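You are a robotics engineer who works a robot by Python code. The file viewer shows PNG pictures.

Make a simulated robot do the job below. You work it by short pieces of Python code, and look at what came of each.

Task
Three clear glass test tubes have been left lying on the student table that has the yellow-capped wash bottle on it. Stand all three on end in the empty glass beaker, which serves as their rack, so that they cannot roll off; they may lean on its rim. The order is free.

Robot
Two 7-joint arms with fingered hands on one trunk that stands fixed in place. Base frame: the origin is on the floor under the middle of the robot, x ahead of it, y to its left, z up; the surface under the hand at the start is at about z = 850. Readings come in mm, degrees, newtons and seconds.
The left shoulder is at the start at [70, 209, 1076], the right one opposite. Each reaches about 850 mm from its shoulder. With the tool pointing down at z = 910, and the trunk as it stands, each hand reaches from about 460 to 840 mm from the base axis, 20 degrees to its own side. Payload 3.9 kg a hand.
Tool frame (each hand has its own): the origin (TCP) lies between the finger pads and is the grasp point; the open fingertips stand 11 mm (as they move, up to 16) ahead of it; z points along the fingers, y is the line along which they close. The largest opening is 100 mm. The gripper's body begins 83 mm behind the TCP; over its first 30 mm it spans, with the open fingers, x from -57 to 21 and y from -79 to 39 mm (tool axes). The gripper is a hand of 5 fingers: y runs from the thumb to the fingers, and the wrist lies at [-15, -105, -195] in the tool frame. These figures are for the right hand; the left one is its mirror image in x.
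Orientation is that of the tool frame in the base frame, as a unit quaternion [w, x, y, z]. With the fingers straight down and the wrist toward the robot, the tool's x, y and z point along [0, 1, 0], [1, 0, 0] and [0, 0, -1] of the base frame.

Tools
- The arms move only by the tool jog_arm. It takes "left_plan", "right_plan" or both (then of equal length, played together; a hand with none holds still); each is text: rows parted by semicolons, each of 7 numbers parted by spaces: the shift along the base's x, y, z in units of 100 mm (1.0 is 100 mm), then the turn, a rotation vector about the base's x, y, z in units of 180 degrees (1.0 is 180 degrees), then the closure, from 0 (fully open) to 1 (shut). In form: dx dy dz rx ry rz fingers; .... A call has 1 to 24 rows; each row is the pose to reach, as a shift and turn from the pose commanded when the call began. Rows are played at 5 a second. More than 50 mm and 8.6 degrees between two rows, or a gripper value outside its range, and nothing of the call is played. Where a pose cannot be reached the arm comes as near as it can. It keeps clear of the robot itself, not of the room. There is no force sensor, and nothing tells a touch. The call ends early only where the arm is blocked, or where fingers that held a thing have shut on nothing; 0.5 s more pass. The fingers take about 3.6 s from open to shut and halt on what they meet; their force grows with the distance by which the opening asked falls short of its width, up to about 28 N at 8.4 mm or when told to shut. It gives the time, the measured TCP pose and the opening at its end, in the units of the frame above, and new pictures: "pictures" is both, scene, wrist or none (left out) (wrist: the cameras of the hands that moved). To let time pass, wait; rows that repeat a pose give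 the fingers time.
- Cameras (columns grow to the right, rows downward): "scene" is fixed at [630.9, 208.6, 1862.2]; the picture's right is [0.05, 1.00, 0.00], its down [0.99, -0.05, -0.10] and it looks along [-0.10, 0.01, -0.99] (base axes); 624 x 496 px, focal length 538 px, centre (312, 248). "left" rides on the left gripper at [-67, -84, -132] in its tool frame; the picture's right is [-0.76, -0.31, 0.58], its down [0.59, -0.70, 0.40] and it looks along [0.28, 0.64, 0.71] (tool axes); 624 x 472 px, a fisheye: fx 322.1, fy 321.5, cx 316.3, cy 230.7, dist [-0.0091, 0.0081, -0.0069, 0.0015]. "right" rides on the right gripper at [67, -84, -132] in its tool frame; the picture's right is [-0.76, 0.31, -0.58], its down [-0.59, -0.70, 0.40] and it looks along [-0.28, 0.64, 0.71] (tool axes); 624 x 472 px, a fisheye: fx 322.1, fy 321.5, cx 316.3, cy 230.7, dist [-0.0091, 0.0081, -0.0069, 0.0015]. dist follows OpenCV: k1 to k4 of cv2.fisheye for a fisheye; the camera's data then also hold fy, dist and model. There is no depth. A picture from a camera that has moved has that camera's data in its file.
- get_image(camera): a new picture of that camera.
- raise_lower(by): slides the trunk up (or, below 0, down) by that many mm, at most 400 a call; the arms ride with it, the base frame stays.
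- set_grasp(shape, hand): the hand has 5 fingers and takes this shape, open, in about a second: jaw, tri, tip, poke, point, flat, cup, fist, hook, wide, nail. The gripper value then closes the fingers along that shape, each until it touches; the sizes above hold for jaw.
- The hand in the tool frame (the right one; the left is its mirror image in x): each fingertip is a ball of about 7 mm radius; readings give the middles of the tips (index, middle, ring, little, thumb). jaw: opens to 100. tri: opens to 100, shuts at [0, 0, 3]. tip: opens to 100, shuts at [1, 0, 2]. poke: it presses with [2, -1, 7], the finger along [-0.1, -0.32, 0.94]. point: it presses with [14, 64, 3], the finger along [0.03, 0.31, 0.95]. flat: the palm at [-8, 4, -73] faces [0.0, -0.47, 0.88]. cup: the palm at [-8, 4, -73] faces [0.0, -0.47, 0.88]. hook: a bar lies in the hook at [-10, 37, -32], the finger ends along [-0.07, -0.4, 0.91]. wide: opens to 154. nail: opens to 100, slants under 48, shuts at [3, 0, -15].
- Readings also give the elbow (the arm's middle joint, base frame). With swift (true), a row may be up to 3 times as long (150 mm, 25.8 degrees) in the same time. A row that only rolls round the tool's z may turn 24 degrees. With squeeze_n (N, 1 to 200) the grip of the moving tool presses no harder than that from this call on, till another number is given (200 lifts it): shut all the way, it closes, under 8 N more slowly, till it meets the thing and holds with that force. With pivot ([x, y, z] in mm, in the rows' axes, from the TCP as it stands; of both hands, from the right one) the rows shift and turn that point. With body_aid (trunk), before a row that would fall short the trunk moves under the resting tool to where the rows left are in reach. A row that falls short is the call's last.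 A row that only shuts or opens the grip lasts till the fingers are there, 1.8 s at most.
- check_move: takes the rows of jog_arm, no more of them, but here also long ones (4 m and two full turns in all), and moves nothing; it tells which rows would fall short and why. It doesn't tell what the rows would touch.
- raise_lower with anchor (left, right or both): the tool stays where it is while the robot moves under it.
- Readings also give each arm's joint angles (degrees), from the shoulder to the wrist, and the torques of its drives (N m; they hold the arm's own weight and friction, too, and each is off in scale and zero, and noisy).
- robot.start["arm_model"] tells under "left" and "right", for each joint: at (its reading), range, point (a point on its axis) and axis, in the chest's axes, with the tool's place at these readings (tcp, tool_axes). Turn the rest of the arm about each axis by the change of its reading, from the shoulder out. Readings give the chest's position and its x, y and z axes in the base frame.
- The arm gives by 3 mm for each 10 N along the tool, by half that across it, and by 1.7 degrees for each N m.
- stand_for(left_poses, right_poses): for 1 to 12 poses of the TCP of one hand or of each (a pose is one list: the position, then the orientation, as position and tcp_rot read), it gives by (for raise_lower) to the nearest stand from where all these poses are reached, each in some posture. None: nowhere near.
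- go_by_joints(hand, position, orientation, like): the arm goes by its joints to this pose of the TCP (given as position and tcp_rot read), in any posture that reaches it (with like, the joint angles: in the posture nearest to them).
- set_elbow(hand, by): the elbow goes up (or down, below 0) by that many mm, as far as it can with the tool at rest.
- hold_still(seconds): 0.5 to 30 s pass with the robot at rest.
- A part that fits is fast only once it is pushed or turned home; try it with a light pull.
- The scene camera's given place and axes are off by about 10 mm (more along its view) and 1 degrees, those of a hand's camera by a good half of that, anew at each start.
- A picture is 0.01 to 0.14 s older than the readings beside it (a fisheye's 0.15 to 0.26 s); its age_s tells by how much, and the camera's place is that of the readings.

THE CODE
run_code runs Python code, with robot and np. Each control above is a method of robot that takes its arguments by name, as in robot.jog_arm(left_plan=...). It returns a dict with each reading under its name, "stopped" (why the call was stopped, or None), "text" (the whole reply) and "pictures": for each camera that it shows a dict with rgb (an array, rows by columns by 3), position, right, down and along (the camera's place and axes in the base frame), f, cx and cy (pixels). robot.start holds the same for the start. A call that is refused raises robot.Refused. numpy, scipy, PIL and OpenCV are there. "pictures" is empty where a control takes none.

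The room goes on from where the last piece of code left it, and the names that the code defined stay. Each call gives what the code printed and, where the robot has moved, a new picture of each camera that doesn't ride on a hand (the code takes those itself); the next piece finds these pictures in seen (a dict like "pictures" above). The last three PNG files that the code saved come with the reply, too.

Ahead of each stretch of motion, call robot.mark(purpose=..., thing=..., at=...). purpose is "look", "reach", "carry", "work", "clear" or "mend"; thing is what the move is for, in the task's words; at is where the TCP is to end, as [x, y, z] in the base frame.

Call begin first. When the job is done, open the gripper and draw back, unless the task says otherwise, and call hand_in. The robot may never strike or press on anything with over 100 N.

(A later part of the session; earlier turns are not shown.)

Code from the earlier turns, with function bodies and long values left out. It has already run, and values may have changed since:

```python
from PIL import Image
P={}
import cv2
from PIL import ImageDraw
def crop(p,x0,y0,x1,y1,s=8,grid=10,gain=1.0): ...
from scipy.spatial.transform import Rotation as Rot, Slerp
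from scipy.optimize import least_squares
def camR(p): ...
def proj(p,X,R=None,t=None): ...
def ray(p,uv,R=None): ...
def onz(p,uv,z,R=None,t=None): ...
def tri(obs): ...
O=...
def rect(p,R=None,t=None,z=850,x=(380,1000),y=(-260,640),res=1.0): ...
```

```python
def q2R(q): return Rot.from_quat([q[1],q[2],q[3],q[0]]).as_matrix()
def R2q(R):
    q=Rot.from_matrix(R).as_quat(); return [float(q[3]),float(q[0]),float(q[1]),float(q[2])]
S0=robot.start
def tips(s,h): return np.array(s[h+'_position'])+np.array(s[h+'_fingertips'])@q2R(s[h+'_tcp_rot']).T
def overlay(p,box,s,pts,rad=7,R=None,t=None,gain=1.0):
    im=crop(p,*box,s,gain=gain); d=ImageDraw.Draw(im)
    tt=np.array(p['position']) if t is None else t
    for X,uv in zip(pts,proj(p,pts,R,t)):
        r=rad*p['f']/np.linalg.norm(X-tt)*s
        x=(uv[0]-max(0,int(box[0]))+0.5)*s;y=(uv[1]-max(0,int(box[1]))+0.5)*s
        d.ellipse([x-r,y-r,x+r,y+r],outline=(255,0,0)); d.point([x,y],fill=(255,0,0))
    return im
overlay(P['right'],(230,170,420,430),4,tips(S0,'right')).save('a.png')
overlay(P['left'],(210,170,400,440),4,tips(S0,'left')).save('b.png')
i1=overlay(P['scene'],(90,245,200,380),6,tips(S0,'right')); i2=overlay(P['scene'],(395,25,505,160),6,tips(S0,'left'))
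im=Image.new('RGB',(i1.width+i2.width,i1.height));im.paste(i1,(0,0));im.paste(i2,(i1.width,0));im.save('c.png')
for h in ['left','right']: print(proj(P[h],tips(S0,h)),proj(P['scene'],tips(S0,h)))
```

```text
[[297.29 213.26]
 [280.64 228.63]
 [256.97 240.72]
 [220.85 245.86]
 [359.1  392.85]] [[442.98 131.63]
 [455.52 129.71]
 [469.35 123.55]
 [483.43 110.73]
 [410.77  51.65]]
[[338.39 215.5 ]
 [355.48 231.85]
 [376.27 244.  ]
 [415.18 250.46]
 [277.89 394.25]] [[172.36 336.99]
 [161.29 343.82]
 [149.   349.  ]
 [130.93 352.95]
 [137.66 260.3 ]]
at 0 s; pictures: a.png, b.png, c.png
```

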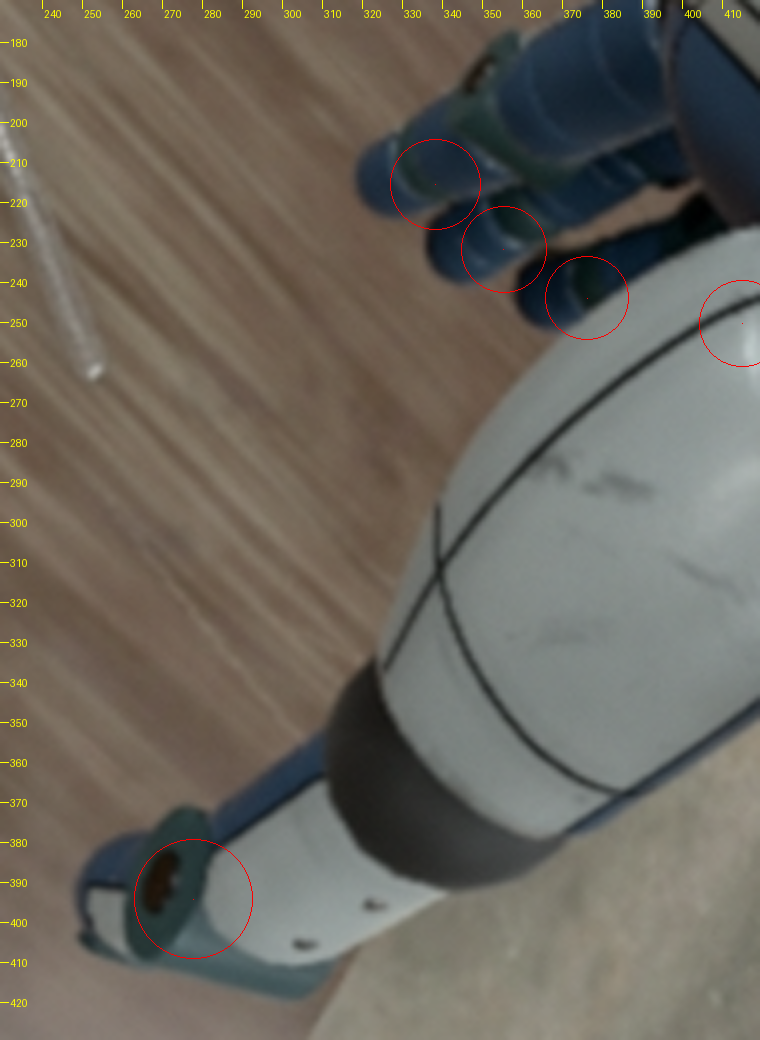

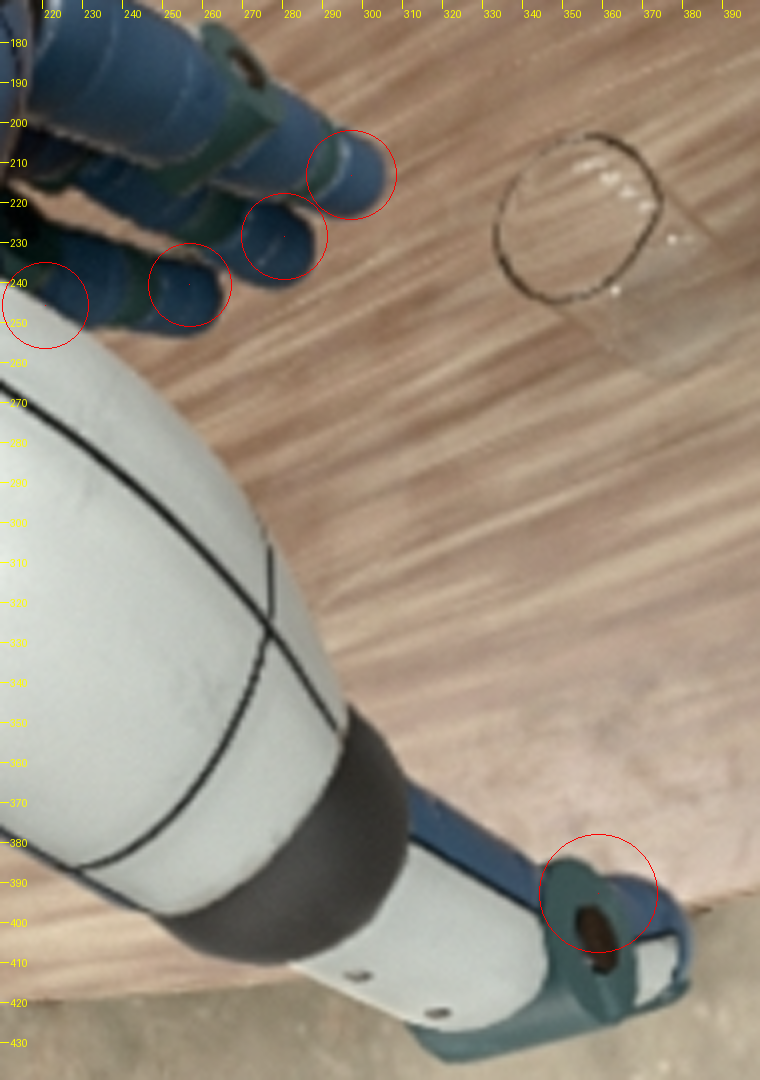

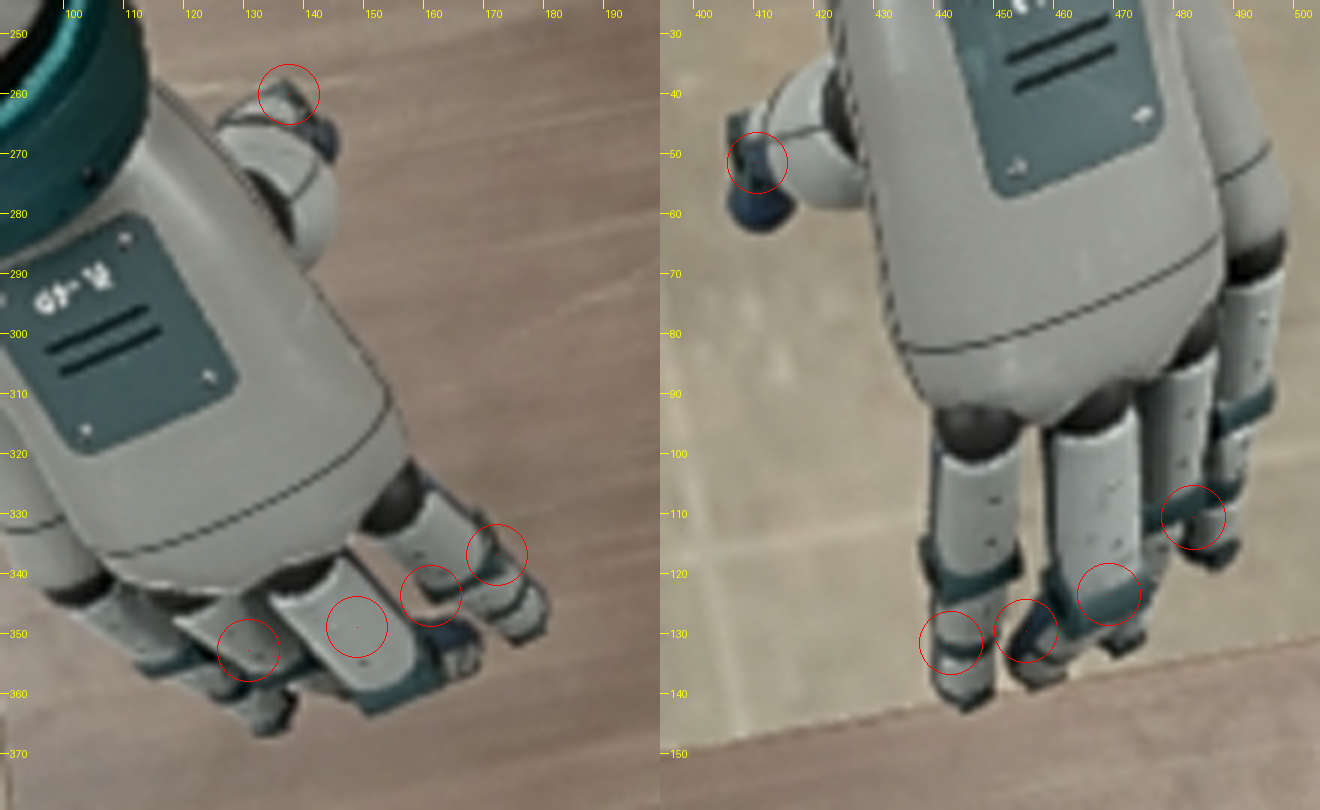

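```python
# mount model: each view has nominal pose; correction in camera frame per camera
CAMS=['scene','left','right']
D={c:np.zeros(6) for c in CAMS}; ZT=850.
def pose(c,p,d=None):
    d=D[c] if d is None else d
    R0=camR(p); return R0@Rot.from_rotvec(np.radians(d[3:])).as_matrix(), np.array(p['position'])+R0@d[:3]
nomR=np.array([[6,56,0],[-11,57,4],[-28,58,0],[-43,54,-21],[0,-58,3]],float)
def tipsn(s,h):
    T=nomR*([-1,1,1] if h=='left' else 1); T=(T+np.array(s[h+'_fingertips']))/2
    return np.array(s[h+'_position'])+T@q2R(s[h+'_tcp_rot']).T
TR,TL=tipsn(S0,'right'),tipsn(S0,'left')
KN=[]
for i,uv in zip([0,1,2,4],[(328.5,213.5),(346,230),(368,242),(263,391.5)]): KN.append(('right',P['right'],TR[i],uv,1.5))
for i,uv in zip([0,1,2,4],[(296,213),(278,231),(255,243.5),(367.5,403)]): KN.append(('left',P['left'],TL[i],uv,1.5))
for i,uv in zip([0,1,3,4],[(175.5,345.5),(164,352.5),(133.5,361.5),(141,268)]): KN.append(('scene',P['scene'],TR[i],uv,1.))
for i,uv in zip([0,1,2,3,4],[(444.5,137),(457,134),(471,128),(485,114.5),(411,57.5)]): KN.append(('scene',P['scene'],TL[i],uv,1.))
PAIR=[] # (c1,p1,uv1,c2,p2,uv2,W,dz)
for k in ['Am','Ab','Bm','Bb','Cm','Cb']:
    for c in ['left','right']: PAIR.append(('scene',P['scene'],O[k]['scene'],c,P[c],O[k][c],np.eye(2)/2.5,8))
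def solve(PAIR,verbose=True):
    global ZT
    I=np.eye(3)
    pre=[(c1,p1,ray(p1,u1,I),c2,p2,ray(p2,u2,I),W,dz) for c1,p1,u1,c2,p2,u2,W,dz in PAIR]
    def f(x):
        d={c:x[6*i:6*i+6] for i,c in enumerate(CAMS)}; z=x[18]; r=[]; cache={}
        def ps(c,p):
            if id(p) not in cache: cache[id(p)]=pose(c,p,d[c])
            return cache[id(p)]
        r+=list(d['scene']/[8,8,15,.8,.8,.8]); r+=list(d['left']/[5,5,7,.5,.5,.5]); r+=list(d['right']/[5,5,7,.5,.5,.5]); r.append((z-850)/10)
        for c,p,X,uv,s in KN:
            R,t=ps(c,p); r+=list((proj(p,X,R,t)[0]-uv)/s)
        for c1,p1,d1,c2,p2,d2,W,dz in pre:
            R,t=ps(c1,p1); a=R@d1; a=t+a*(z+dz-t[2])/a[2]
            R,t=ps(c2,p2); b=R@d2; b=t+b*(z+dz-t[2])/b[2]
            r+=list(W@(a-b)[:2])
        return np.array(r)
    s=least_squares(f,np.r_[np.concatenate([D[c] for c in CAMS]),ZT],loss='soft_l1',f_scale=1.5)
    for i,c in enumerate(CAMS): D[c]=s.x[6*i:6*i+6]
    ZT=s.x[18]
    if verbose:
        sd=np.sqrt(np.diag(np.linalg.inv(s.jac.T@s.jac)))
        print(D,ZT,'sd',sd,'rms',np.sqrt(np.mean(s.fun**2)),len(s.fun)); print('KN',s.fun[19:19+2*len(KN)])
solve(PAIR)
def hp(a):
    g=np.log(a.astype(np.float32).mean(2)+5); return cv2.GaussianBlur(g,(0,0),1.3)-cv2.GaussianBlur(g,(0,0),10)
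def woodmask(a):
    a=a.astype(int); return (a[...,0]-a[...,2]>10)&(a[...,0]>60)
def match(c1,p1,c2,p2,x=(400,1050),y=(-200,700),h=28,sr=8,step=40,thr=0.72):
    A=rect(p1,*pose(c1,p1),z=ZT,x=x,y=y);B=rect(p2,*pose(c2,p2),z=ZT,x=x,y=y)
    m=woodmask(A)&woodmask(B); a=hp(A);b=hp(B); out=[]
    for i in range(h+sr,a.shape[0]-h-sr,step):
        for j in range(h+sr,a.shape[1]-h-sr,step):
            if m[i-h-sr:i+h+sr,j-h-sr:j+h+sr].mean()<0.995: continue
            r=cv2.matchTemplate(b[i-h-sr:i+h+sr+1,j-h-sr:j+h+sr+1],a[i-h:i+h+1,j-h:j+h+1],cv2.TM_CCOEFF_NORMED)
            k=np.unravel_index(r.argmax(),r.shape)
            if r.max()<thr or min(k)<1 or max(k)>2*sr-1: continue
            q=r[k[0]-1:k[0]+2,k[1]-1:k[1]+2].astype(float)
            g=np.array([q[2,1]-q[0,1],q[1,2]-q[1,0]])/2
            hx=(q[2,2]+q[0,0]-q[0,2]-q[2,0])/4
            H=-np.array([[q[2,1]+q[0,1]-2*q[1,1],hx],[hx,q[1,2]+q[1,0]-2*q[1,1]]])
            w,v=np.linalg.eigh(H)
            if w[0]<=1e-4: continue
            s=np.array(k)-sr+np.clip(np.linalg.solve(H,g),-1,1)
            sig=np.sqrt(0.6**2+0.05*(1-r.max())/w)
            X1=np.array([x[0]+i,y[0]+j,ZT]);X2=X1+[s[0],s[1],0]
            out.append((c1,p1,proj(p1,X1,*pose(c1,p1))[0],c2,p2,proj(p2,X2,*pose(c2,p2))[0],np.diag(1/sig)@v.T,0))
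    return out
for it in range(2):
    M=[match('scene',P['scene'],'left',P['left']),match('scene',P['scene'],'right',P['right']),match('left',P['left'],'right',P['right'])]
    print([len(m) for m in M]); solve(PAIR+sum(M,[]))
def rep():
    for k,o in O.items():
        X,e=tri([(pose(c,P[c])[1],ray(P[c],o[c],pose(c,P[c])[0])) for c in o])
        print(k,X,np.array(e),[onz(P[c],o[c],ZT+8,*pose(c,P[c]))[:2] for c in o])
rep()
```

```text
{'scene': array([ 2.26,  1.63,  2.  ,  0.82, -0.45,  0.57]), 'left': array([-2.22, -1.53,  9.93, -0.3 ,  0.56,  0.52]), 'right': array([ 6.55,  1.62, -0.21,  0.15, -0.04,  0.15])} 849.9925573360347 sd [4.77 4.94 1.3  0.39 0.36 0.1  0.99 1.25 1.47 0.32 0.25 0.25 1.1  1.38 1.49 0.35 0.29 0.28 4.76] rms 0.517284787993166 77
KN [ 0.04 -0.17 -0.32  0.09 -0.35 -0.01  0.53  0.34  0.21  0.01  0.87 -0.47  0.12 -0.39 -1.    0.54 -0.09  0.19  0.41 -0.45  0.68  0.04 -0.83  0.31  0.38 -0.14
  0.06  0.07 -0.33  0.1  -0.08  0.34  0.13 -0.19]
[160, 150, 164]
{'scene': array([ 2.97,  5.03,  2.77,  1.1 , -0.51,  0.56]), 'left': array([-1.79, -0.95,  9.95, -0.09,  0.51,  0.51]), 'right': array([ 6.76,  1.14, -2.01,  0.13, -0.06,  0.39])} 854.0890004904069 sd [1.51 1.43 0.92 0.1  0.1  0.07 0.44 0.43 0.63 0.05 0.04 0.05 0.48 0.4  0.71 0.05 0.05 0.06 1.26] rms 1.153123671933804 1025
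KN [-0.21  0.34 -0.61  0.44 -0.72  0.2   1.18 -0.21 -0.1   0.14  0.59 -0.31 -0.16 -0.23 -1.45  0.64 -0.36  0.4   0.12 -0.21  0.3   0.2  -1.    0.43  0.38 -0.18
  0.06  0.05 -0.33  0.07 -0.1   0.24  0.07 -0.03]
[153, 148, 164]
{'scene': array([ 3.07,  4.59,  2.76,  1.07, -0.52,  0.56]), 'left': array([-1.83, -0.91, 10.1 , -0.09,  0.52,  0.51]), 'right': array([ 6.79,  1.19, -1.86,  0.14, -0.06,  0.39])} 853.8575883276766 sd [1.51 1.43 0.92 0.1  0.1  0.07 0.43 0.42 0.62 0.05 0.04 0.05 0.47 0.4  0.71 0.05 0.05 0.06 1.26] rms 1.1288280923176945 1007
KN [-0.24  0.29 -0.64  0.4  -0.73  0.17  1.09 -0.16 -0.09  0.1   0.59 -0.34 -0.17 -0.26 -1.37  0.71 -0.38  0.4   0.1  -0.21  0.29  0.21 -1.02  0.43  0.37 -0.16
  0.06  0.07 -0.34  0.09 -0.1   0.27  0.07 -0.04]
Am [686.56   7.16 862.75] [0.16 0.22 0.1 ] [array([686.45,   7.01]), array([687.13,   7.01]), array([687.19,   6.74])]
Ab [663.97 153.01 861.23] [0.37 0.41 0.75] [array([664.16, 153.34]), array([664.04, 153.16]), array([662.96, 152.63])]
Bm [830.14 165.75 864.  ] [0.74 1.1  0.88] [array([830.21, 166.32]), array([833.08, 166.42]), array([831.35, 164.88])]
Bb [784.19  25.63 859.09] [0.56 0.94 0.54] [array([784.34,  26.11]), array([781.45,  26.04]), array([781.99,  26.61])]
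Cm [643.45 336.66 861.85] [0.25 0.41 0.47] [array([643.2 , 336.73]), array([643.3 , 336.16]), array([643.92, 336.93])]
Cb [782.24 388.53 863.65] [0.94 0.67 1.44] [array([782.  , 388.03]), array([783.43, 389.25]), array([784.73, 390.38])]
spout [568.76 438.28 945.89] [1.21 1.69 0.55] [array([563.96, 459.16]), array([579.61, 538.42]), array([623.84, 471.54])]
base [575.33 475.11 852.18] [1.   1.   1.01] [array([576.86, 472.28]), array([573.88, 466.58]), array([569.17, 470.66])]
at 0 s; pictures: none, as the robot has not moved
```

```python
AM=robot.start['arm_model']; CH=np.array(S0['chest position'])
def rv(a,t):
    K=np.array([[0,-a[2],a[1]],[a[2],0,-a[0]],[-a[1],a[0],0]]); return np.eye(3)+np.sin(t)*K+(1-np.cos(t))*K@K
AX={h:[np.array(a)/np.linalg.norm(a) for a in AM[h]['axis']] for h in AM}; PT={h:np.array(AM[h]['point']) for h in AM}
def fk(h,q,ch=None,full=False):
    ch=CH if ch is None else ch
    m=AM[h]; R=np.eye(3);t=np.zeros(3); pts=[];axs=[]
    for i in range(7):
        p=PT[h][i]; pts.append(R@p+t+ch); axs.append(R@AX[h][i])
        Ri=rv(AX[h][i],np.radians(q[i]-m['at'][i])); t=t+R@(p-Ri@p); R=R@Ri
    X=R@np.array(m['tcp'])+t+ch; Rt=R@np.array(m['tool_axes']).T
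    return (X,Rt,np.array(pts),np.array(axs)) if full else (X,Rt)
def ik(h,X,R,q0,ch=None,n=80):
    q=np.array(q0,float); rg=np.array(AM[h]['range'])
    for i in range(n):
        x,r,pts,axs=fk(h,q,ch,True)
        e=np.r_[(X-x)/200,Rot.from_matrix(R@r.T).as_rotvec()]
        if np.linalg.norm(e)<1e-3: break
        J=np.r_[np.cross(axs,x-pts).T/200,axs.T]
        for k in range(2):
            dq=J.T@np.linalg.solve(J@J.T+(0.0005+0.05*e@e)*np.eye(6),e)
            bad=((q<=rg[:,0]+2.01)&(dq<0))|((q>=rg[:,1]-2.01)&(dq>0))
            if not bad.any(): break
            J=J*(~bad)
        dq=np.degrees(dq); dq*=min(1,15/max(1e-9,np.abs(dq).max()))
        q=np.clip(q+dq,rg[:,0]+2,rg[:,1]-2)
    return q,np.linalg.norm(e[:3])*200,np.degrees(np.linalg.norm(e[3:]))
T={'A':(np.array([686.7,7.0,861]),np.array([664,153,861])),'B':(np.array([830.5,166,861]),np.array([784,26,861])),'C':(np.array([643.4,336.6,861]),np.array([782.3,388.5,861]))}
def unit(v): v=np.array(v,float); return v/np.linalg.norm(v)
def graspR(h,k,up):
    m=unit(T[k][0]-T[k][1]); sx=(1 if h=='right' else -1)*(1 if up else -1)
    x=m*sx; z=np.array([0,0,-1.]); return np.c_[x,np.cross(z,x),z]
for k in 'ABC':
  for h in ['left','right']:
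    for up in [True,False]:
        R=graspR(h,k,up); X=T[k][0]-22*unit(T[k][0]-T[k][1])+[0,0,3]
        q,ep,er=ik(h,X,R,AM[h]['at'],n=200)
        r=robot.stand_for(**{h+'_poses':[list(map(float,X))+R2q(R)]})
        print(k,h,'up' if up else 'down','y',R[:2,1],q.round(),round(ep,1),round(er,1),r['text'][:100].replace('\n',' '))
```

```text
A left up y [0.99 0.15] [101.  18.  70.  73. -90. -74.  94.] 0.0 0.0 by: 0.0
A left down y [-0.99 -0.15] [124. -21. -15.  71.  74. -78. 170.] 67.2 45.9 by: None
A right up y [-0.99 -0.15] [ 101.  -20.   -3.   19.   55. -123. -127.] 71.7 19.5 by: None
A right down y [0.99 0.15] [128. -21.   9.  68.  -4. -25.  29.] 0.0 0.0 by: 0.0
B left up y [-0.95  0.32] [ 98. -21. -68.  37.  89. -96. 170.] 94.1 40.3 by: None
B left down y [ 0.95 -0.32] [ 87.   1.  94.   5. -67. -60.  -2.] 37.2 0.6 by: None
B right up y [ 0.95 -0.32] [  86.  -21.   90.   14. -112.  -59.   82.] 68.2 16.3 by: None
B right down y [-0.95  0.32] [ 100.  -17.   22.   20.   29.  -81. -118.] 143.1 40.1 by: None
C left up y [ 0.35 -0.94] [ 92.  38.  77.  29. -13. -96. -55.] 0.0 0.0 by: None
C left down y [-0.35  0.94] [  99.   16.   51.   31.  -44. -122.  162.] 0.0 0.0 by: None
C right up y [-0.35  0.94] [ 86. -21.  90.  26. -44. -57. -57.] 85.9 23.1 by: None
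C right down y [ 0.35 -0.94] [ 90. -21.  84.  43. -89. -94. 162.] 123.0 34.1 by: None
at 0 s; pictures: scene
```

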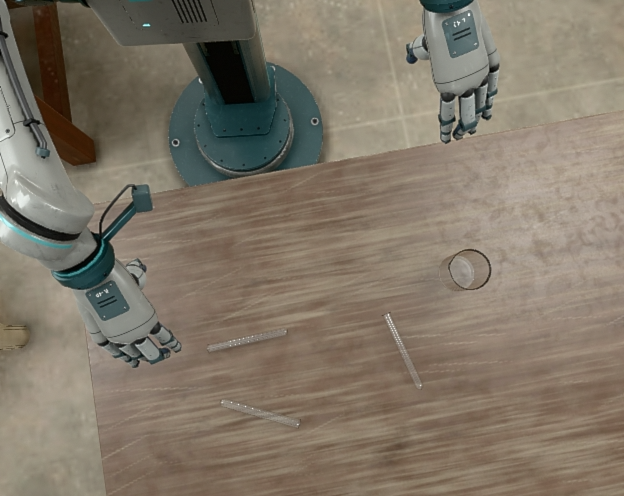

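```python
def rows(X0,R0,poses,g):
    out=[]
    for i,(X,R) in enumerate(poses):
        gi=g[i] if np.ndim(g) else g
        v=np.r_[(X-X0)/100,Rot.from_matrix(R@R0.T).as_rotvec()/np.pi,gi]
        out.append(' '.join('%.5f'%a for a in v))
    return '; '.join(out)
CUR={h:(np.array(S0[h+'_position']),q2R(S0[h+'_tcp_rot'])) for h in ['left','right']}
def Rx(a): return Rot.from_euler('x',a,degrees=True).as_matrix()
def Ry(a): return Rot.from_euler('y',a,degrees=True).as_matrix()
def Rz(a): return Rot.from_euler('z',a,degrees=True).as_matrix()
def chk(h,poses,g=0):
    r=robot.check_move(**{h+'_plan':rows(*CUR[h],poses,g)}); return r
h='left'
for k,up,tl in [('A',True,0),('C',True,0),('C',False,0),('B',False,0),('B',False,10),('B',False,15),('B',False,20),('B',False,30)]:
    R=graspR(h,k,up)@Rx(-tl); X=T[k][0]-22*unit(T[k][0]-T[k][1])+[0,0,3]
    r=chk(h,[(X+[-20,0,80],R),(X,R)])
    print(k,up,tl,R[:,2],'\n',r['text'],'\n')
print(r.keys())
```

```text
A True 0 [ 0.  0. -1.] 
 left hand would fall short: row 1 (row 1: the arm would meet the other arm; short by 6.0 mm and 0.0 degrees; another posture of the arm reaches the last pose; with body_aid the robot looks for a place from which the rows are in reach)
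left fingertips at the last pose, as now bent (base frame): [[738.0, 31.0, 864.0], [738.0, 49.0, 860.0], [736.0, 65.0, 864.0], [730.0, 80.0, 885.0], [626.0, 20.0, 861.0]] 

C True 0 [ 0.  0. -1.] 
 every row is in reach
left fingertips at the last pose, as now bent (base frame): [[677.0, 291.0, 864.0], [694.0, 295.0, 860.0], [710.0, 300.0, 864.0], [723.0, 309.0, 885.0], [643.0, 399.0, 861.0]] 

C False 0 [ 0.  0. -1.] 
 every row is in reach
left fingertips at the last pose, as now bent (base frame): [[650.0, 398.0, 864.0], [633.0, 394.0, 860.0], [617.0, 389.0, 864.0], [604.0, 380.0, 885.0], [684.0, 290.0, 861.0]] 

B False 0 [ 0.  0. -1.] 
 left hand would fall short: row 1, 2 (row 1: the arm is stretched; short by 16.0 mm and 1.0 degrees; no clear posture reaches the last pose from here; with body_aid the robot looks for a place from which the rows are in reach)
left fingertips at the last pose, as now bent (base frame): [[873.0, 122.0, 864.0], [881.0, 138.0, 860.0], [887.0, 154.0, 864.0], [888.0, 169.0, 885.0], [768.0, 164.0, 861.0]] 

B False 10 [ 0.16 -0.05 -0.98] 
 every row is in reach
left fingertips at the last pose, as now bent (base frame): [[873.0, 123.0, 873.0], [881.0, 138.0, 870.0], [886.0, 154.0, 874.0], [884.0, 170.0, 894.0], [770.0, 163.0, 851.0]] 

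B False 15 [ 0.25 -0.08 -0.97] 
 every row is in reach
left fingertips at the last pose, as now bent (base frame): [[872.0, 123.0, 878.0], [880.0, 138.0, 875.0], [885.0, 154.0, 879.0], [881.0, 171.0, 898.0], [771.0, 163.0, 846.0]] 

B False 20 [ 0.32 -0.11 -0.94] 
 every row is in reach
left fingertips at the last pose, as now bent (base frame): [[870.0, 123.0, 882.0], [879.0, 138.0, 879.0], [884.0, 155.0, 883.0], [878.0, 172.0, 902.0], [772.0, 162.0, 841.0]] 

B False 30 [ 0.47 -0.16 -0.87] 
 every row is in reach
left fingertips at the last pose, as now bent (base frame): [[866.0, 125.0, 891.0], [875.0, 140.0, 889.0], [880.0, 156.0, 893.0], [871.0, 175.0, 909.0], [777.0, 161.0, 832.0]] 

dict_keys(['stopped', 'text', 'every row is in reach', 'left fingertips at the last pose, as now bent (base frame)', 'pictures'])
at 0 s; pictures: scene
```

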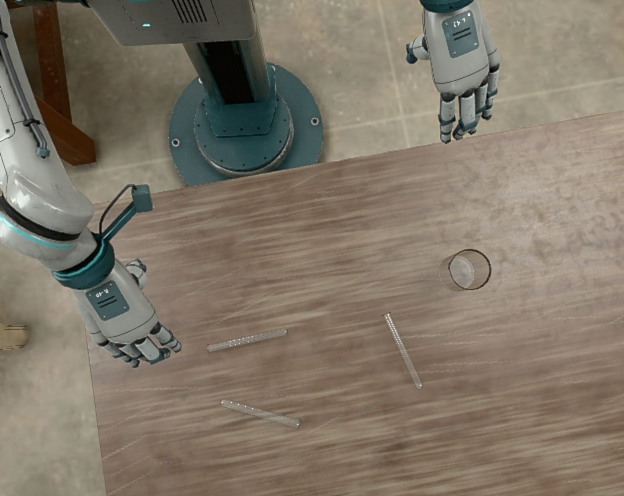

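```python
robot.mark(purpose='reach',thing='test tube nearest the beaker',at=[662,343,864])
r=robot.set_grasp(shape='tri',hand='left'); print(r['text']); S=r
ps=robot.get_image(camera='scene')['pictures']['scene']; pl=robot.get_image(camera='left')['pictures']['left']
overlay(ps,(385,0,520,160),6,tips(S,'left'),7,*pose('scene',ps)).save('a.png')
overlay(pl,(0,0,624,472),2,tips(S,'left'),7,*pose('left',pl)).save('b.png')
```

```text
clock: 0.9
left_position: [371.5, 371.2, 1204.6]
left_tcp_rot: [0.0, 0.573, 0.82, 0.0]
left_grip_width: 99.6
left_shape: tri
left_fingertips: [[-7.5, 55.2, 0.9], [9.5, 56.2, 3.8], [23.8, -14.6, -35.1], [35.0, -13.5, -41.5], [0.3, -58.0, 2.7]]
left_joint angles: [164.5, 81.4, 73.0, 111.3, -24.8, -151.1, 106.2]
left_joint torques: [8.54, -7.95, 4.84, -3.22, -0.3, -0.07, -0.01]
left_elbow: [96.2, 489.3, 1143.6]
right_position: [616.6, -0.4, 1152.5]
right_tcp_rot: [0.0, 0.573, 0.819, 0.0]
right_grip_width: 100.0
right_shape: jaw
right_fingertips: [[6.5, 54.5, -0.2], [-11.1, 56.9, 3.7], [-27.3, 57.0, 0.3], [-43.7, 53.5, -20.5], [0.2, -57.4, 2.5]]
right_joint angles: [157.8, -8.2, 16.9, 68.2, 18.1, -59.8, 14.2]
right_joint torques: [14.64, 4.92, 1.16, -9.66, 0.02, 0.66, -0.37]
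right_elbow: [205.2, -157.5, 1327.2]
trunk travel left (down, up): [-718.0, 122.0]
chest position: [-0.4, -0.1, 1076.1]
chest axes: [[1.0, 0.0, 0.0], [0.0, 1.0, 0.0], [0.0, 0.0, 1.0]]
at 1 s; pictures: scene, a.png, b.png
```

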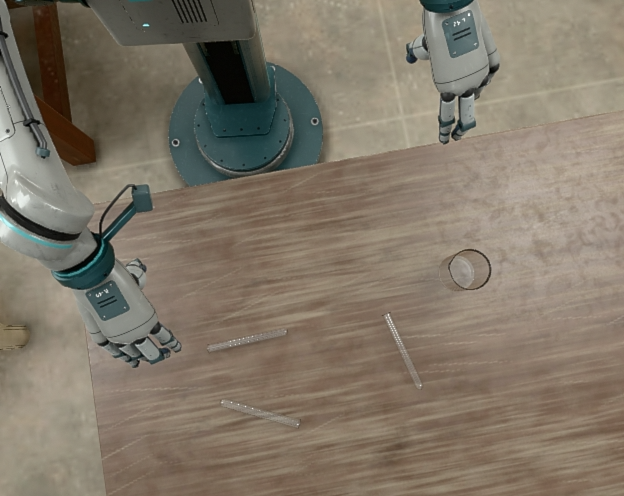

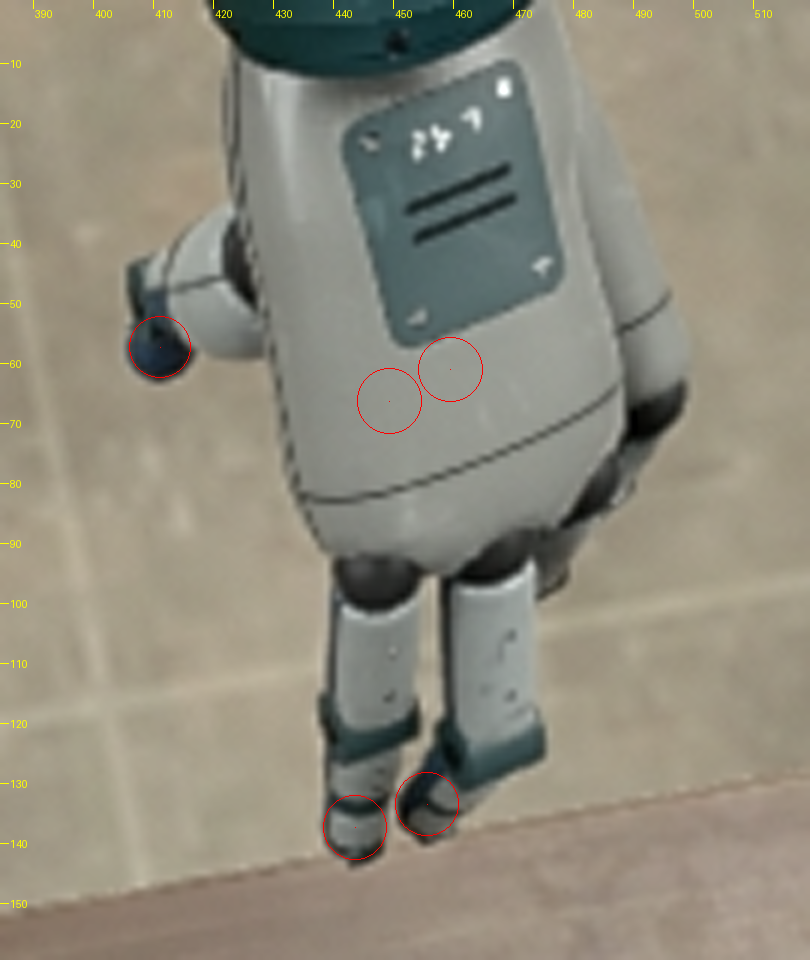

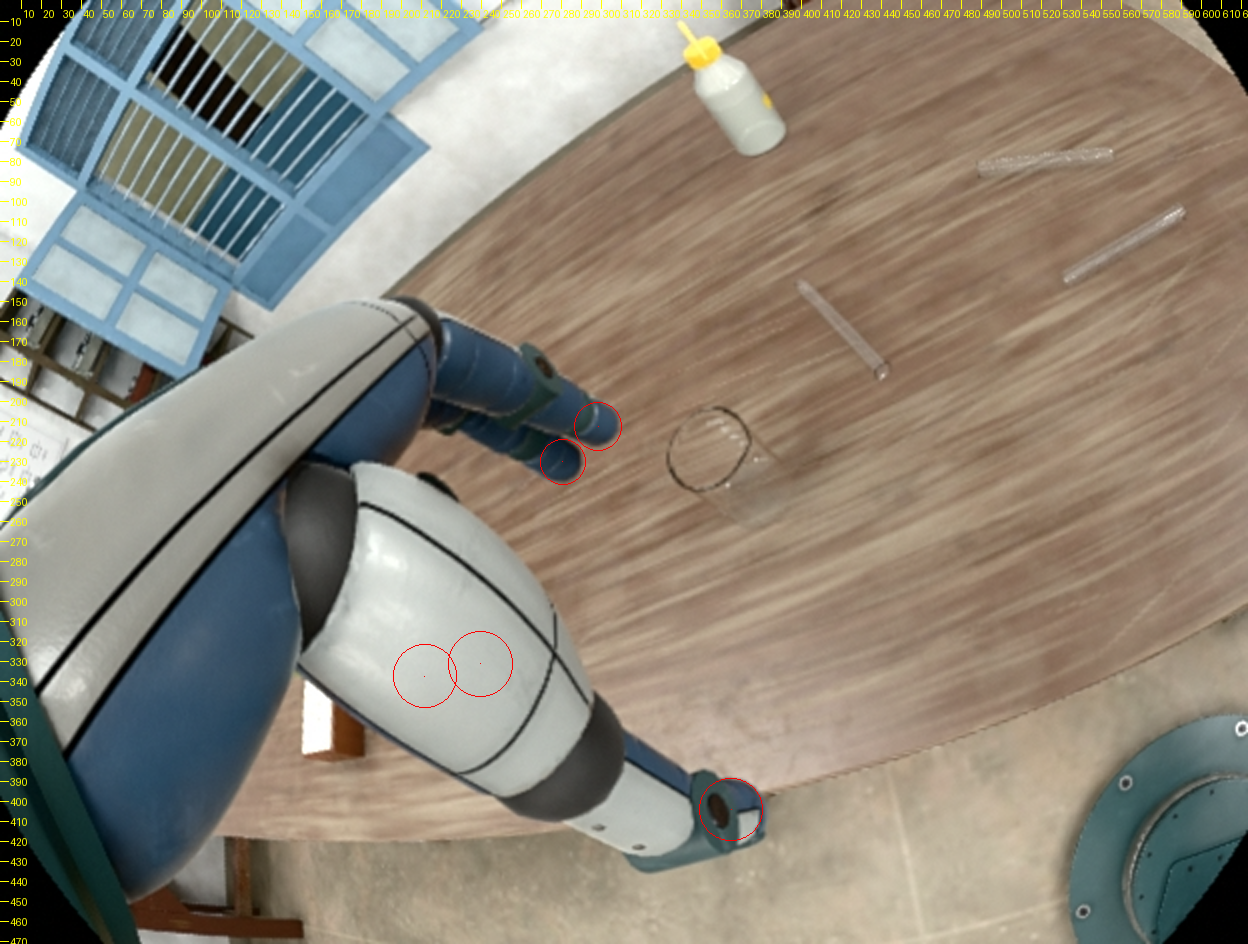

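```python
# beaker rim fit
rimS=[(469.5,249.3),(480,252),(487,259.5),(490,269),(487,279.5),(480,286.5),(470,289),(460,286.3),(459,252.2)]
rimL=[(358,203.5),(365,205.8),(349.5,204.8),(338,215),(333.5,228),(335.5,236.5),(340,242),(348.5,245),(360,241)]
rimR=[(21,50),(32,53),(34.6,60),(33,66.5),(10,52.3)]
def fr(x):
    r=[]
    for c,L in [('scene',rimS),('left',rimL),('right',rimR)]:
        for uv in L: r.append(np.linalg.norm(onz(P[c],uv,x[2],*pose(c,P[c]))[:2]-x[:2])-x[3])
    return r
s=least_squares(fr,[575,475,945,35]);print('rim',s.x,np.array(s.fun))
print([onz(P['scene'],uv,ZT+2,*pose('scene',P['scene'])) for uv in [(438.3,273),(473.5,274),(456,290.5),(456.5,255.5)]])
# tube width profiles
from scipy.ndimage import map_coordinates
for k in 'ABC':
  for c in ['scene','right','left']:
    R,t=pose(c,P[c]); a,b=T[k]; u=unit(b-a); n=unit(np.cross(u,a-t)); ws=np.arange(-13,13.1,1)
    g=P[c]['rgb'].astype(float)[...,2]
    pr=[map_coordinates(g,proj(P[c],np.array([a+u*l+n*w for l in range(15,135)]),R,t)[:,::-1].T,order=1).mean() for w in ws]
    print(k,c,np.round(pr).astype(int))
def follow(h,q,keys,n=15,ch=None):
    X0,R0=fk(h,q,ch); worst=0
    for X1,R1 in keys:
        w=Rot.from_matrix(R1@R0.T).as_rotvec()
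        for s in np.linspace(0,1,n+1)[1:]:
            q,ep,er=ik(h,X0+(X1-X0)*s,Rot.from_rotvec(w*s).as_matrix()@R0,q,ch,30); worst=max(worst,ep+er)
        X0,R0=X1,R1
    return q,worst
def placeR(phi,up):
    z=np.array([np.cos(np.radians(phi)),np.sin(np.radians(phi)),0]); x=np.array([0,0,-1. if up else 1.]); return np.c_[x,np.cross(z,x),z]
q0=np.array(AM['left']['at'])
for k,up,Rg in [('A',True,Ry(20)),('C',True,Ry(20)),('C',False,Ry(5)),('B',False,Rx(-9)@Ry(5))]:
    R=graspR('left',k,up)@Rg; X=T[k][0]-20*unit(T[k][0]-T[k][1])+[0,0,3]
    q,w=follow('left',q0,[(X,R)]); print(k,up,R[:,2],q.round(),round(w,1))
    for phi in ([-90,-60,-30,0,30] if up else [-30,0,30,60,90,120]):
        q2,w=follow('left',q,[(X+[0,0,100],R),(np.array([575,475,1100]),placeR(phi,up)@(Ry(20) if up else Ry(5))),(np.array([575,475,985]),placeR(phi,up)@(Ry(20) if up else Ry(5)))])
        print('   ',phi,q2.round(),round(w,1),fk('left',q2,full=True)[2][[3,5]].round().tolist())
```

```text
rim [576.39 474.2  947.72  34.3 ] [-0.85 -0.41 -0.99 -0.64 -1.1  -0.63 -0.27  0.21 -0.71  0.15 -0.88  1.48  1.02  0.9   0.2   0.53  1.45  0.77 -0.15  0.17 -0.82  0.66 -0.08]
[array([574.52, 440.99, 855.86]), array([580.34, 506.15, 855.86]), array([608.94, 470.86, 855.86]), array([543.88, 477.8 , 855.86])]
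A scene [ 85  82  79  76  74  75  79  90 103 112 119 118 118 123 121 119 123 126 116 103  96  95  98  99  99  97  96]
A right [ 76  76  75  74  75  80  88  94  96  97 100 104 107 108 106 104 102  98  93  88  83  80  79  82  84  86  86]
A left [ 99  98  97  97 101 108 118 124 125 127 135 144 149 150 147 139 128 117 110 104  97  93  92  94  98 102 104]
B scene [ 93  93  93  92  90  91  98 109 121 125 122 120 123 123 123 122 118 115 111 101  93  92  94  95  96  97  98]
B right [ 80  80  79  79  81  84  89  94  99 105 114 125 134 135 128 117 109 105 103 100  95  91  89  88  88  89  89]
B left [ 99  99 100 102 105 110 116 121 125 129 135 142 147 148 146 143 141 142 144 143 138 129 122 118 117 117 117]
C scene [ 87  87  87  87  86  85  85  91 102 114 126 133 126 120 122 132 139 131 117 104  94  89  90  91  92  92  93]
C right [ 73  73  73  73  73  73  75  80  86  94 100 104 106 107 107 106 105 102  99  95  90  84  80  78  78  78  78]
C left [ 90  89  89  89  91  95 103 114 123 127 129 129 128 128 128 128 128 126 121 112 103  96  93  92  92  92  93]
A True [-0.05  0.34 -0.94] [101.   3.  66.  58. -84. -91.  90.] 0.1
    -90 [ 81.  70.  95.  41.  14. -96.  16.] 0.2 [[193.0, 470.0, 1060.0], [470.0, 663.0, 1038.0]]
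    -60 [110.  97.  67.  87. -16. -38.  15.] 0.1 [[64.0, 498.0, 1062.0], [390.0, 585.0, 1038.0]]
    -30 [ 122.  108.   58.  113. -132.  -28.  126.] 0.2 [[21.0, 490.0, 1028.0], [359.0, 478.0, 1038.0]]
    0 [ 166.  112.   17.  122. -151.  -81.  170.] 0.2 [[73.0, 480.0, 974.0], [387.0, 370.0, 1038.0]]
    30 [  44.   65.  145.  103. -138. -113.  170.] 76.9 [[182.0, 464.0, 997.0], [485.0, 339.0, 1079.0]]
C True [ 0.32  0.12 -0.94] [104.  58.  65.  69. -31. -58. -67.] 0.0
    -90 [ 98.  70.  66.  41.  29. -96.  10.] 0.1 [[196.0, 469.0, 1081.0], [470.0, 663.0, 1038.0]]
    -60 [127.  99.  52.  87. -22. -40.  20.] 0.1 [[63.0, 497.0, 1048.0], [390.0, 585.0, 1038.0]]
    -30 [ 121.  108.   59.  113. -132.  -28.  127.] 0.2 [[21.0, 490.0, 1029.0], [359.0, 478.0, 1038.0]]
    0 [ 166.  112.   17.  122. -151.  -81.  170.] 0.2 [[73.0, 480.0, 974.0], [387.0, 370.0, 1038.0]]
    30 [ 118.   69.   52.  111. -110. -127. -128.] 0.2 [[189.0, 469.0, 1118.0], [464.0, 290.0, 1038.0]]
C False [-0.08 -0.03 -1.  ] [  93.   10.   53.   15.  -41. -128.  155.] 25.9
    -30 [ 136.   56.  -15.   65.   98. -115.  170.] 143.0 [[198.0, 452.0, 1168.0], [423.0, 635.0, 993.0]]
    0 [154.  54. -29.  88. 102. -90. 154.] 81.1 [[163.0, 449.0, 1208.0], [379.0, 580.0, 983.0]]
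    30 [ 123.   -1.  -47.  114. -162. -120.  170.] 23.0 [[324.0, 224.0, 1214.0], [354.0, 461.0, 975.0]]
    60 [  61.   17.   35.    4. -162.  -94.   95.] 205.9 [[304.0, 278.0, 921.0], [589.0, 382.0, 771.0]]
    90 [ 112.   64.   49.  108. -141. -116.   58.] 19.6 [[213.0, 457.0, 1113.0], [470.0, 279.0, 983.0]]
    120 [  80.    7.   70.    4. -126. -117.   47.] 67.3 [[353.0, 218.0, 1018.0], [684.0, 267.0, 964.0]]
B False [ 0.18  0.03 -0.98] [ 87.   6.  85.  15. -69. -47.  -1.] 0.1
    -30 [  54.   68.  132.   42.   31. -121. -145.] 2.9 [[185.0, 468.0, 1016.0], [458.0, 664.0, 983.0]]
    0 [ 154.  110.   29.   88.    1.  -57. -170.] 2.9 [[55.0, 484.0, 987.0], [379.0, 580.0, 983.0]]
    30 [ 139.  116.   39.  113. -146.    2.  -58.] 2.9 [[15.0, 476.0, 979.0], [353.0, 468.0, 983.0]]
    60 [ 168.  139.   23.  123. -162.  -41.  -46.] 23.5 [[53.0, 407.0, 865.0], [361.0, 390.0, 1004.0]]
    90 [ 124.   57.   33.  108. -134. -115.   66.] 2.9 [[225.0, 441.0, 1151.0], [470.0, 279.0, 983.0]]
    120 [ 116.   31.   30.   79.  -87. -133.   82.] 2.9 [[311.0, 343.0, 1164.0], [582.0, 253.0, 983.0]]
at 1 s; pictures: none, as the robot has not moved
```

```python
from scipy.special import comb
def bez(ctrl,s):
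    n=len(ctrl)-1; s=np.asarray(s)[:,None]
    return sum(comb(n,i)*(1-s)**(n-i)*s**i*np.array(c,float) for i,c in enumerate(ctrl))
def curve(Xc,R0,R1,wc=(0,1),N=400):
    s=np.linspace(0,1,N); X=bez(Xc,s); w=Rot.from_matrix(R1@R0.T).as_rotvec()
    W=bez([w*a if np.ndim(a)==0 else a for a in wc],s)
    return X,Rot.from_rotvec(W).as_matrix()@R0
def timed(X,R,n=None,vx=42,vr=7.5,ein=3,eout=4):
    dl=np.maximum(np.linalg.norm(np.diff(X,axis=0),axis=1)/vx,np.degrees((Rot.from_matrix(R[1:])*Rot.from_matrix(R[:-1]).inv()).magnitude())/vr)
    L=np.r_[0,np.cumsum(dl+1e-9)]
    def prof(n): return np.array([min(1,(i+1)/(ein+1),(n-i)/(eout+1)) for i in range(n)])
    if n is None:
        n=1
        while prof(n).sum()<L[-1]: n+=1
    l=np.minimum(np.cumsum(prof(n))/prof(n).sum()*L[-1],L[-1]); sl=Slerp(L,Rot.from_matrix(R))
    return [(np.array([np.interp(a,L,X[:,j]) for j in range(3)]),sl(a).as_matrix()) for a in l]
G={'left':0.,'right':0.}
def show(r,h='left'):
    print('stopped:',r['stopped'],'| t',r['clock'],'pos',r[h+'_position'],'cmd',CUR[h][0],'roterr',np.degrees(Rot.from_matrix(q2R(r[h+'_tcp_rot'])@CUR[h][1].T).as_rotvec()),'w',r[h+'_grip_width'])
    print(' tips',r[h+'_fingertips'],'\n q',r[h+'_joint angles'],'tau',r[h+'_joint torques'],'chest',r['chest position'])
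    print(' tips base',tips(r,h)[[0,1,4]].round(1).tolist())
def go(poses,g=None,**kw):
    global S
    g=G['left'] if g is None else g
    g=list(g) if np.ndim(g) else [g]*len(poses)
    S=robot.jog_arm(left_plan=rows(*CUR['left'],poses,g),**kw)
    CUR['left']=poses[-1]; G['left']=g[-1]; show(S)
    if S['stopped']: print(S['text'])
    return S
RA=graspR('left','A',True)@Ry(15); mA=unit(T['A'][0]-T['A'][1]); XA=T['A'][0]-20*mA; XA[2]=863
XAp=XA+[0,0,40]
X0,R0=CUR['left']
pl_=timed(*curve([X0,XAp+[-40,45,130],XAp],R0,RA,(0,0.8,1)),n=18)
X0r,R0r=CUR['right']; XP=np.array([470,-235,975.]); RP=Rz(35)@R0r
pr_=timed(*curve([X0r,[520,-200,1120],XP],R0r,RP),n=12,ein=2,eout=3); pr_+= [pr_[-1]]*6
gl=list(np.minimum(1,np.arange(1,19)/15)*0.70)
print(robot.check_move(left_plan=rows(X0,R0,pl_,gl),right_plan=rows(X0r,R0r,pr_,0))['text'])
print(np.linalg.norm(np.diff([p[0] for p in pl_],axis=0),axis=1),np.linalg.norm(np.diff([p[0] for p in pr_],axis=0),axis=1))
print([round(np.linalg.norm(a[0]-b[0])) for a,b in zip(pl_,pr_)])
```

```text
every row is in reach
left fingertips at the last pose, as now bent (base frame): [[739.0, 28.0, 901.0], [738.0, 45.0, 901.0], [666.0, 38.0, 944.0], [666.0, 47.0, 953.0], [626.0, 19.0, 900.0]]
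right fingertips at the last pose, as now bent (base frame): [[497.0, -186.0, 974.0], [512.0, -194.0, 970.0], [526.0, -204.0, 974.0], [536.0, -216.0, 995.0], [437.0, -282.0, 971.0]]
[19.4  29.1  38.8  38.8  38.8  38.8  38.8  38.8  38.8  38.79 38.79 38.79 38.78 31.02 23.27 15.51  7.76] [24.32 36.47 36.47 36.46 36.46 36.45 36.44 36.44 27.34 18.23  9.12  0.    0.    0.    0.    0.    0.  ]
[445, 441, 436, 425, 417, 412, 408, 405, 403, 395, 384, 371, 357, 348, 344, 344, 345, 345]
at 1 s; pictures: scene
```

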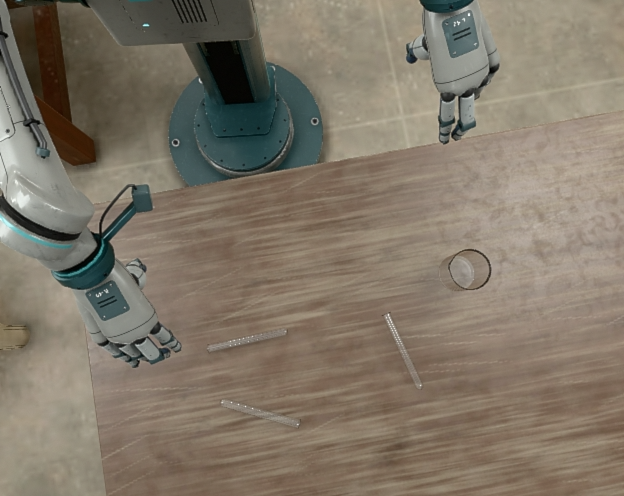

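```python
robot.mark(purpose='reach',thing='first test tube',at=[float(a) for a in XA])
S=robot.jog_arm(left_plan=rows(X0,R0,pl_,gl),right_plan=rows(X0r,R0r,pr_,0))
CUR['left']=pl_[-1];CUR['right']=pr_[-1];G['left']=gl[-1]
show(S);show(S,'right')
def snap():
    return {c:robot.get_image(camera=c)['pictures'][c] for c in CAMS}
V1=snap(); S1=S
def full(V,c,s,pts=None,name='a.png',rad=7):
    p=V[c]; pts=tips(S,'left') if pts is None else pts
    im=Image.fromarray(cv2.resize(p['rgb'],None,fx=s,fy=s,interpolation=cv2.INTER_CUBIC)); d=ImageDraw.Draw(im); R,t=pose(c,p)
    for X,uv in zip(pts,proj(p,pts,R,t)):
        r=rad*p['f']/np.linalg.norm(X-t)*s; x,y=(uv+0.5)*s; d.ellipse([x-r,y-r,x+r,y+r],outline=(255,0,0))
    im.save(name)
pts=np.r_[tips(S,'left'),[T['A'][0],T['A'][1],T['B'][0],T['B'][1]]]
full(V1,'left',2,pts,'a.png');full(V1,'right',2,pts,'b.png')
```

```text
stopped: None | t 5.0 pos [681.3, 27.1, 901.7] cmd [683.63  26.76 903.  ] roterr [-0.1   0.22  0.03] w 29.1
 tips [[-8.5, 22.4, 4.2], [8.6, 21.6, 4.3], [23.5, -17.1, -39.3], [33.0, -16.6, -48.7], [0.3, -22.6, 2.3]] 
 q [102.3, 8.2, 73.1, 63.0, -84.2, -92.5, 90.3] tau [28.58, 0.8, 6.27, -2.54, -0.56, -0.08, 0.07] chest [-0.4, -0.6, 1075.5]
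 tips base [[704.5, 23.5, 895.4], [701.2, 39.7, 899.7], [658.8, 24.5, 899.6]]
stopped: None | t 5.0 pos [471.1, -235.4, 976.0] cmd [ 470. -235.  975.] roterr [-0.07 -0.22 -0.07] w 100.0
 tips [[6.5, 54.5, -0.2], [-11.1, 56.9, 3.7], [-27.3, 57.0, 0.3], [-43.7, 53.5, -20.5], [0.2, -57.4, 2.5]] 
 q [167.0, 71.9, 21.2, 115.8, -36.2, -65.2, -11.8] tau [10.47, -7.04, 9.72, -3.76, 0.27, 0.63, -0.38] chest [-0.4, -0.6, 1075.5]
 tips base [[497.1, -187.0, 976.2], [512.9, -195.2, 972.4], [438.0, -282.3, 973.4]]
at 5 s; pictures: scene, a.png, b.png
```

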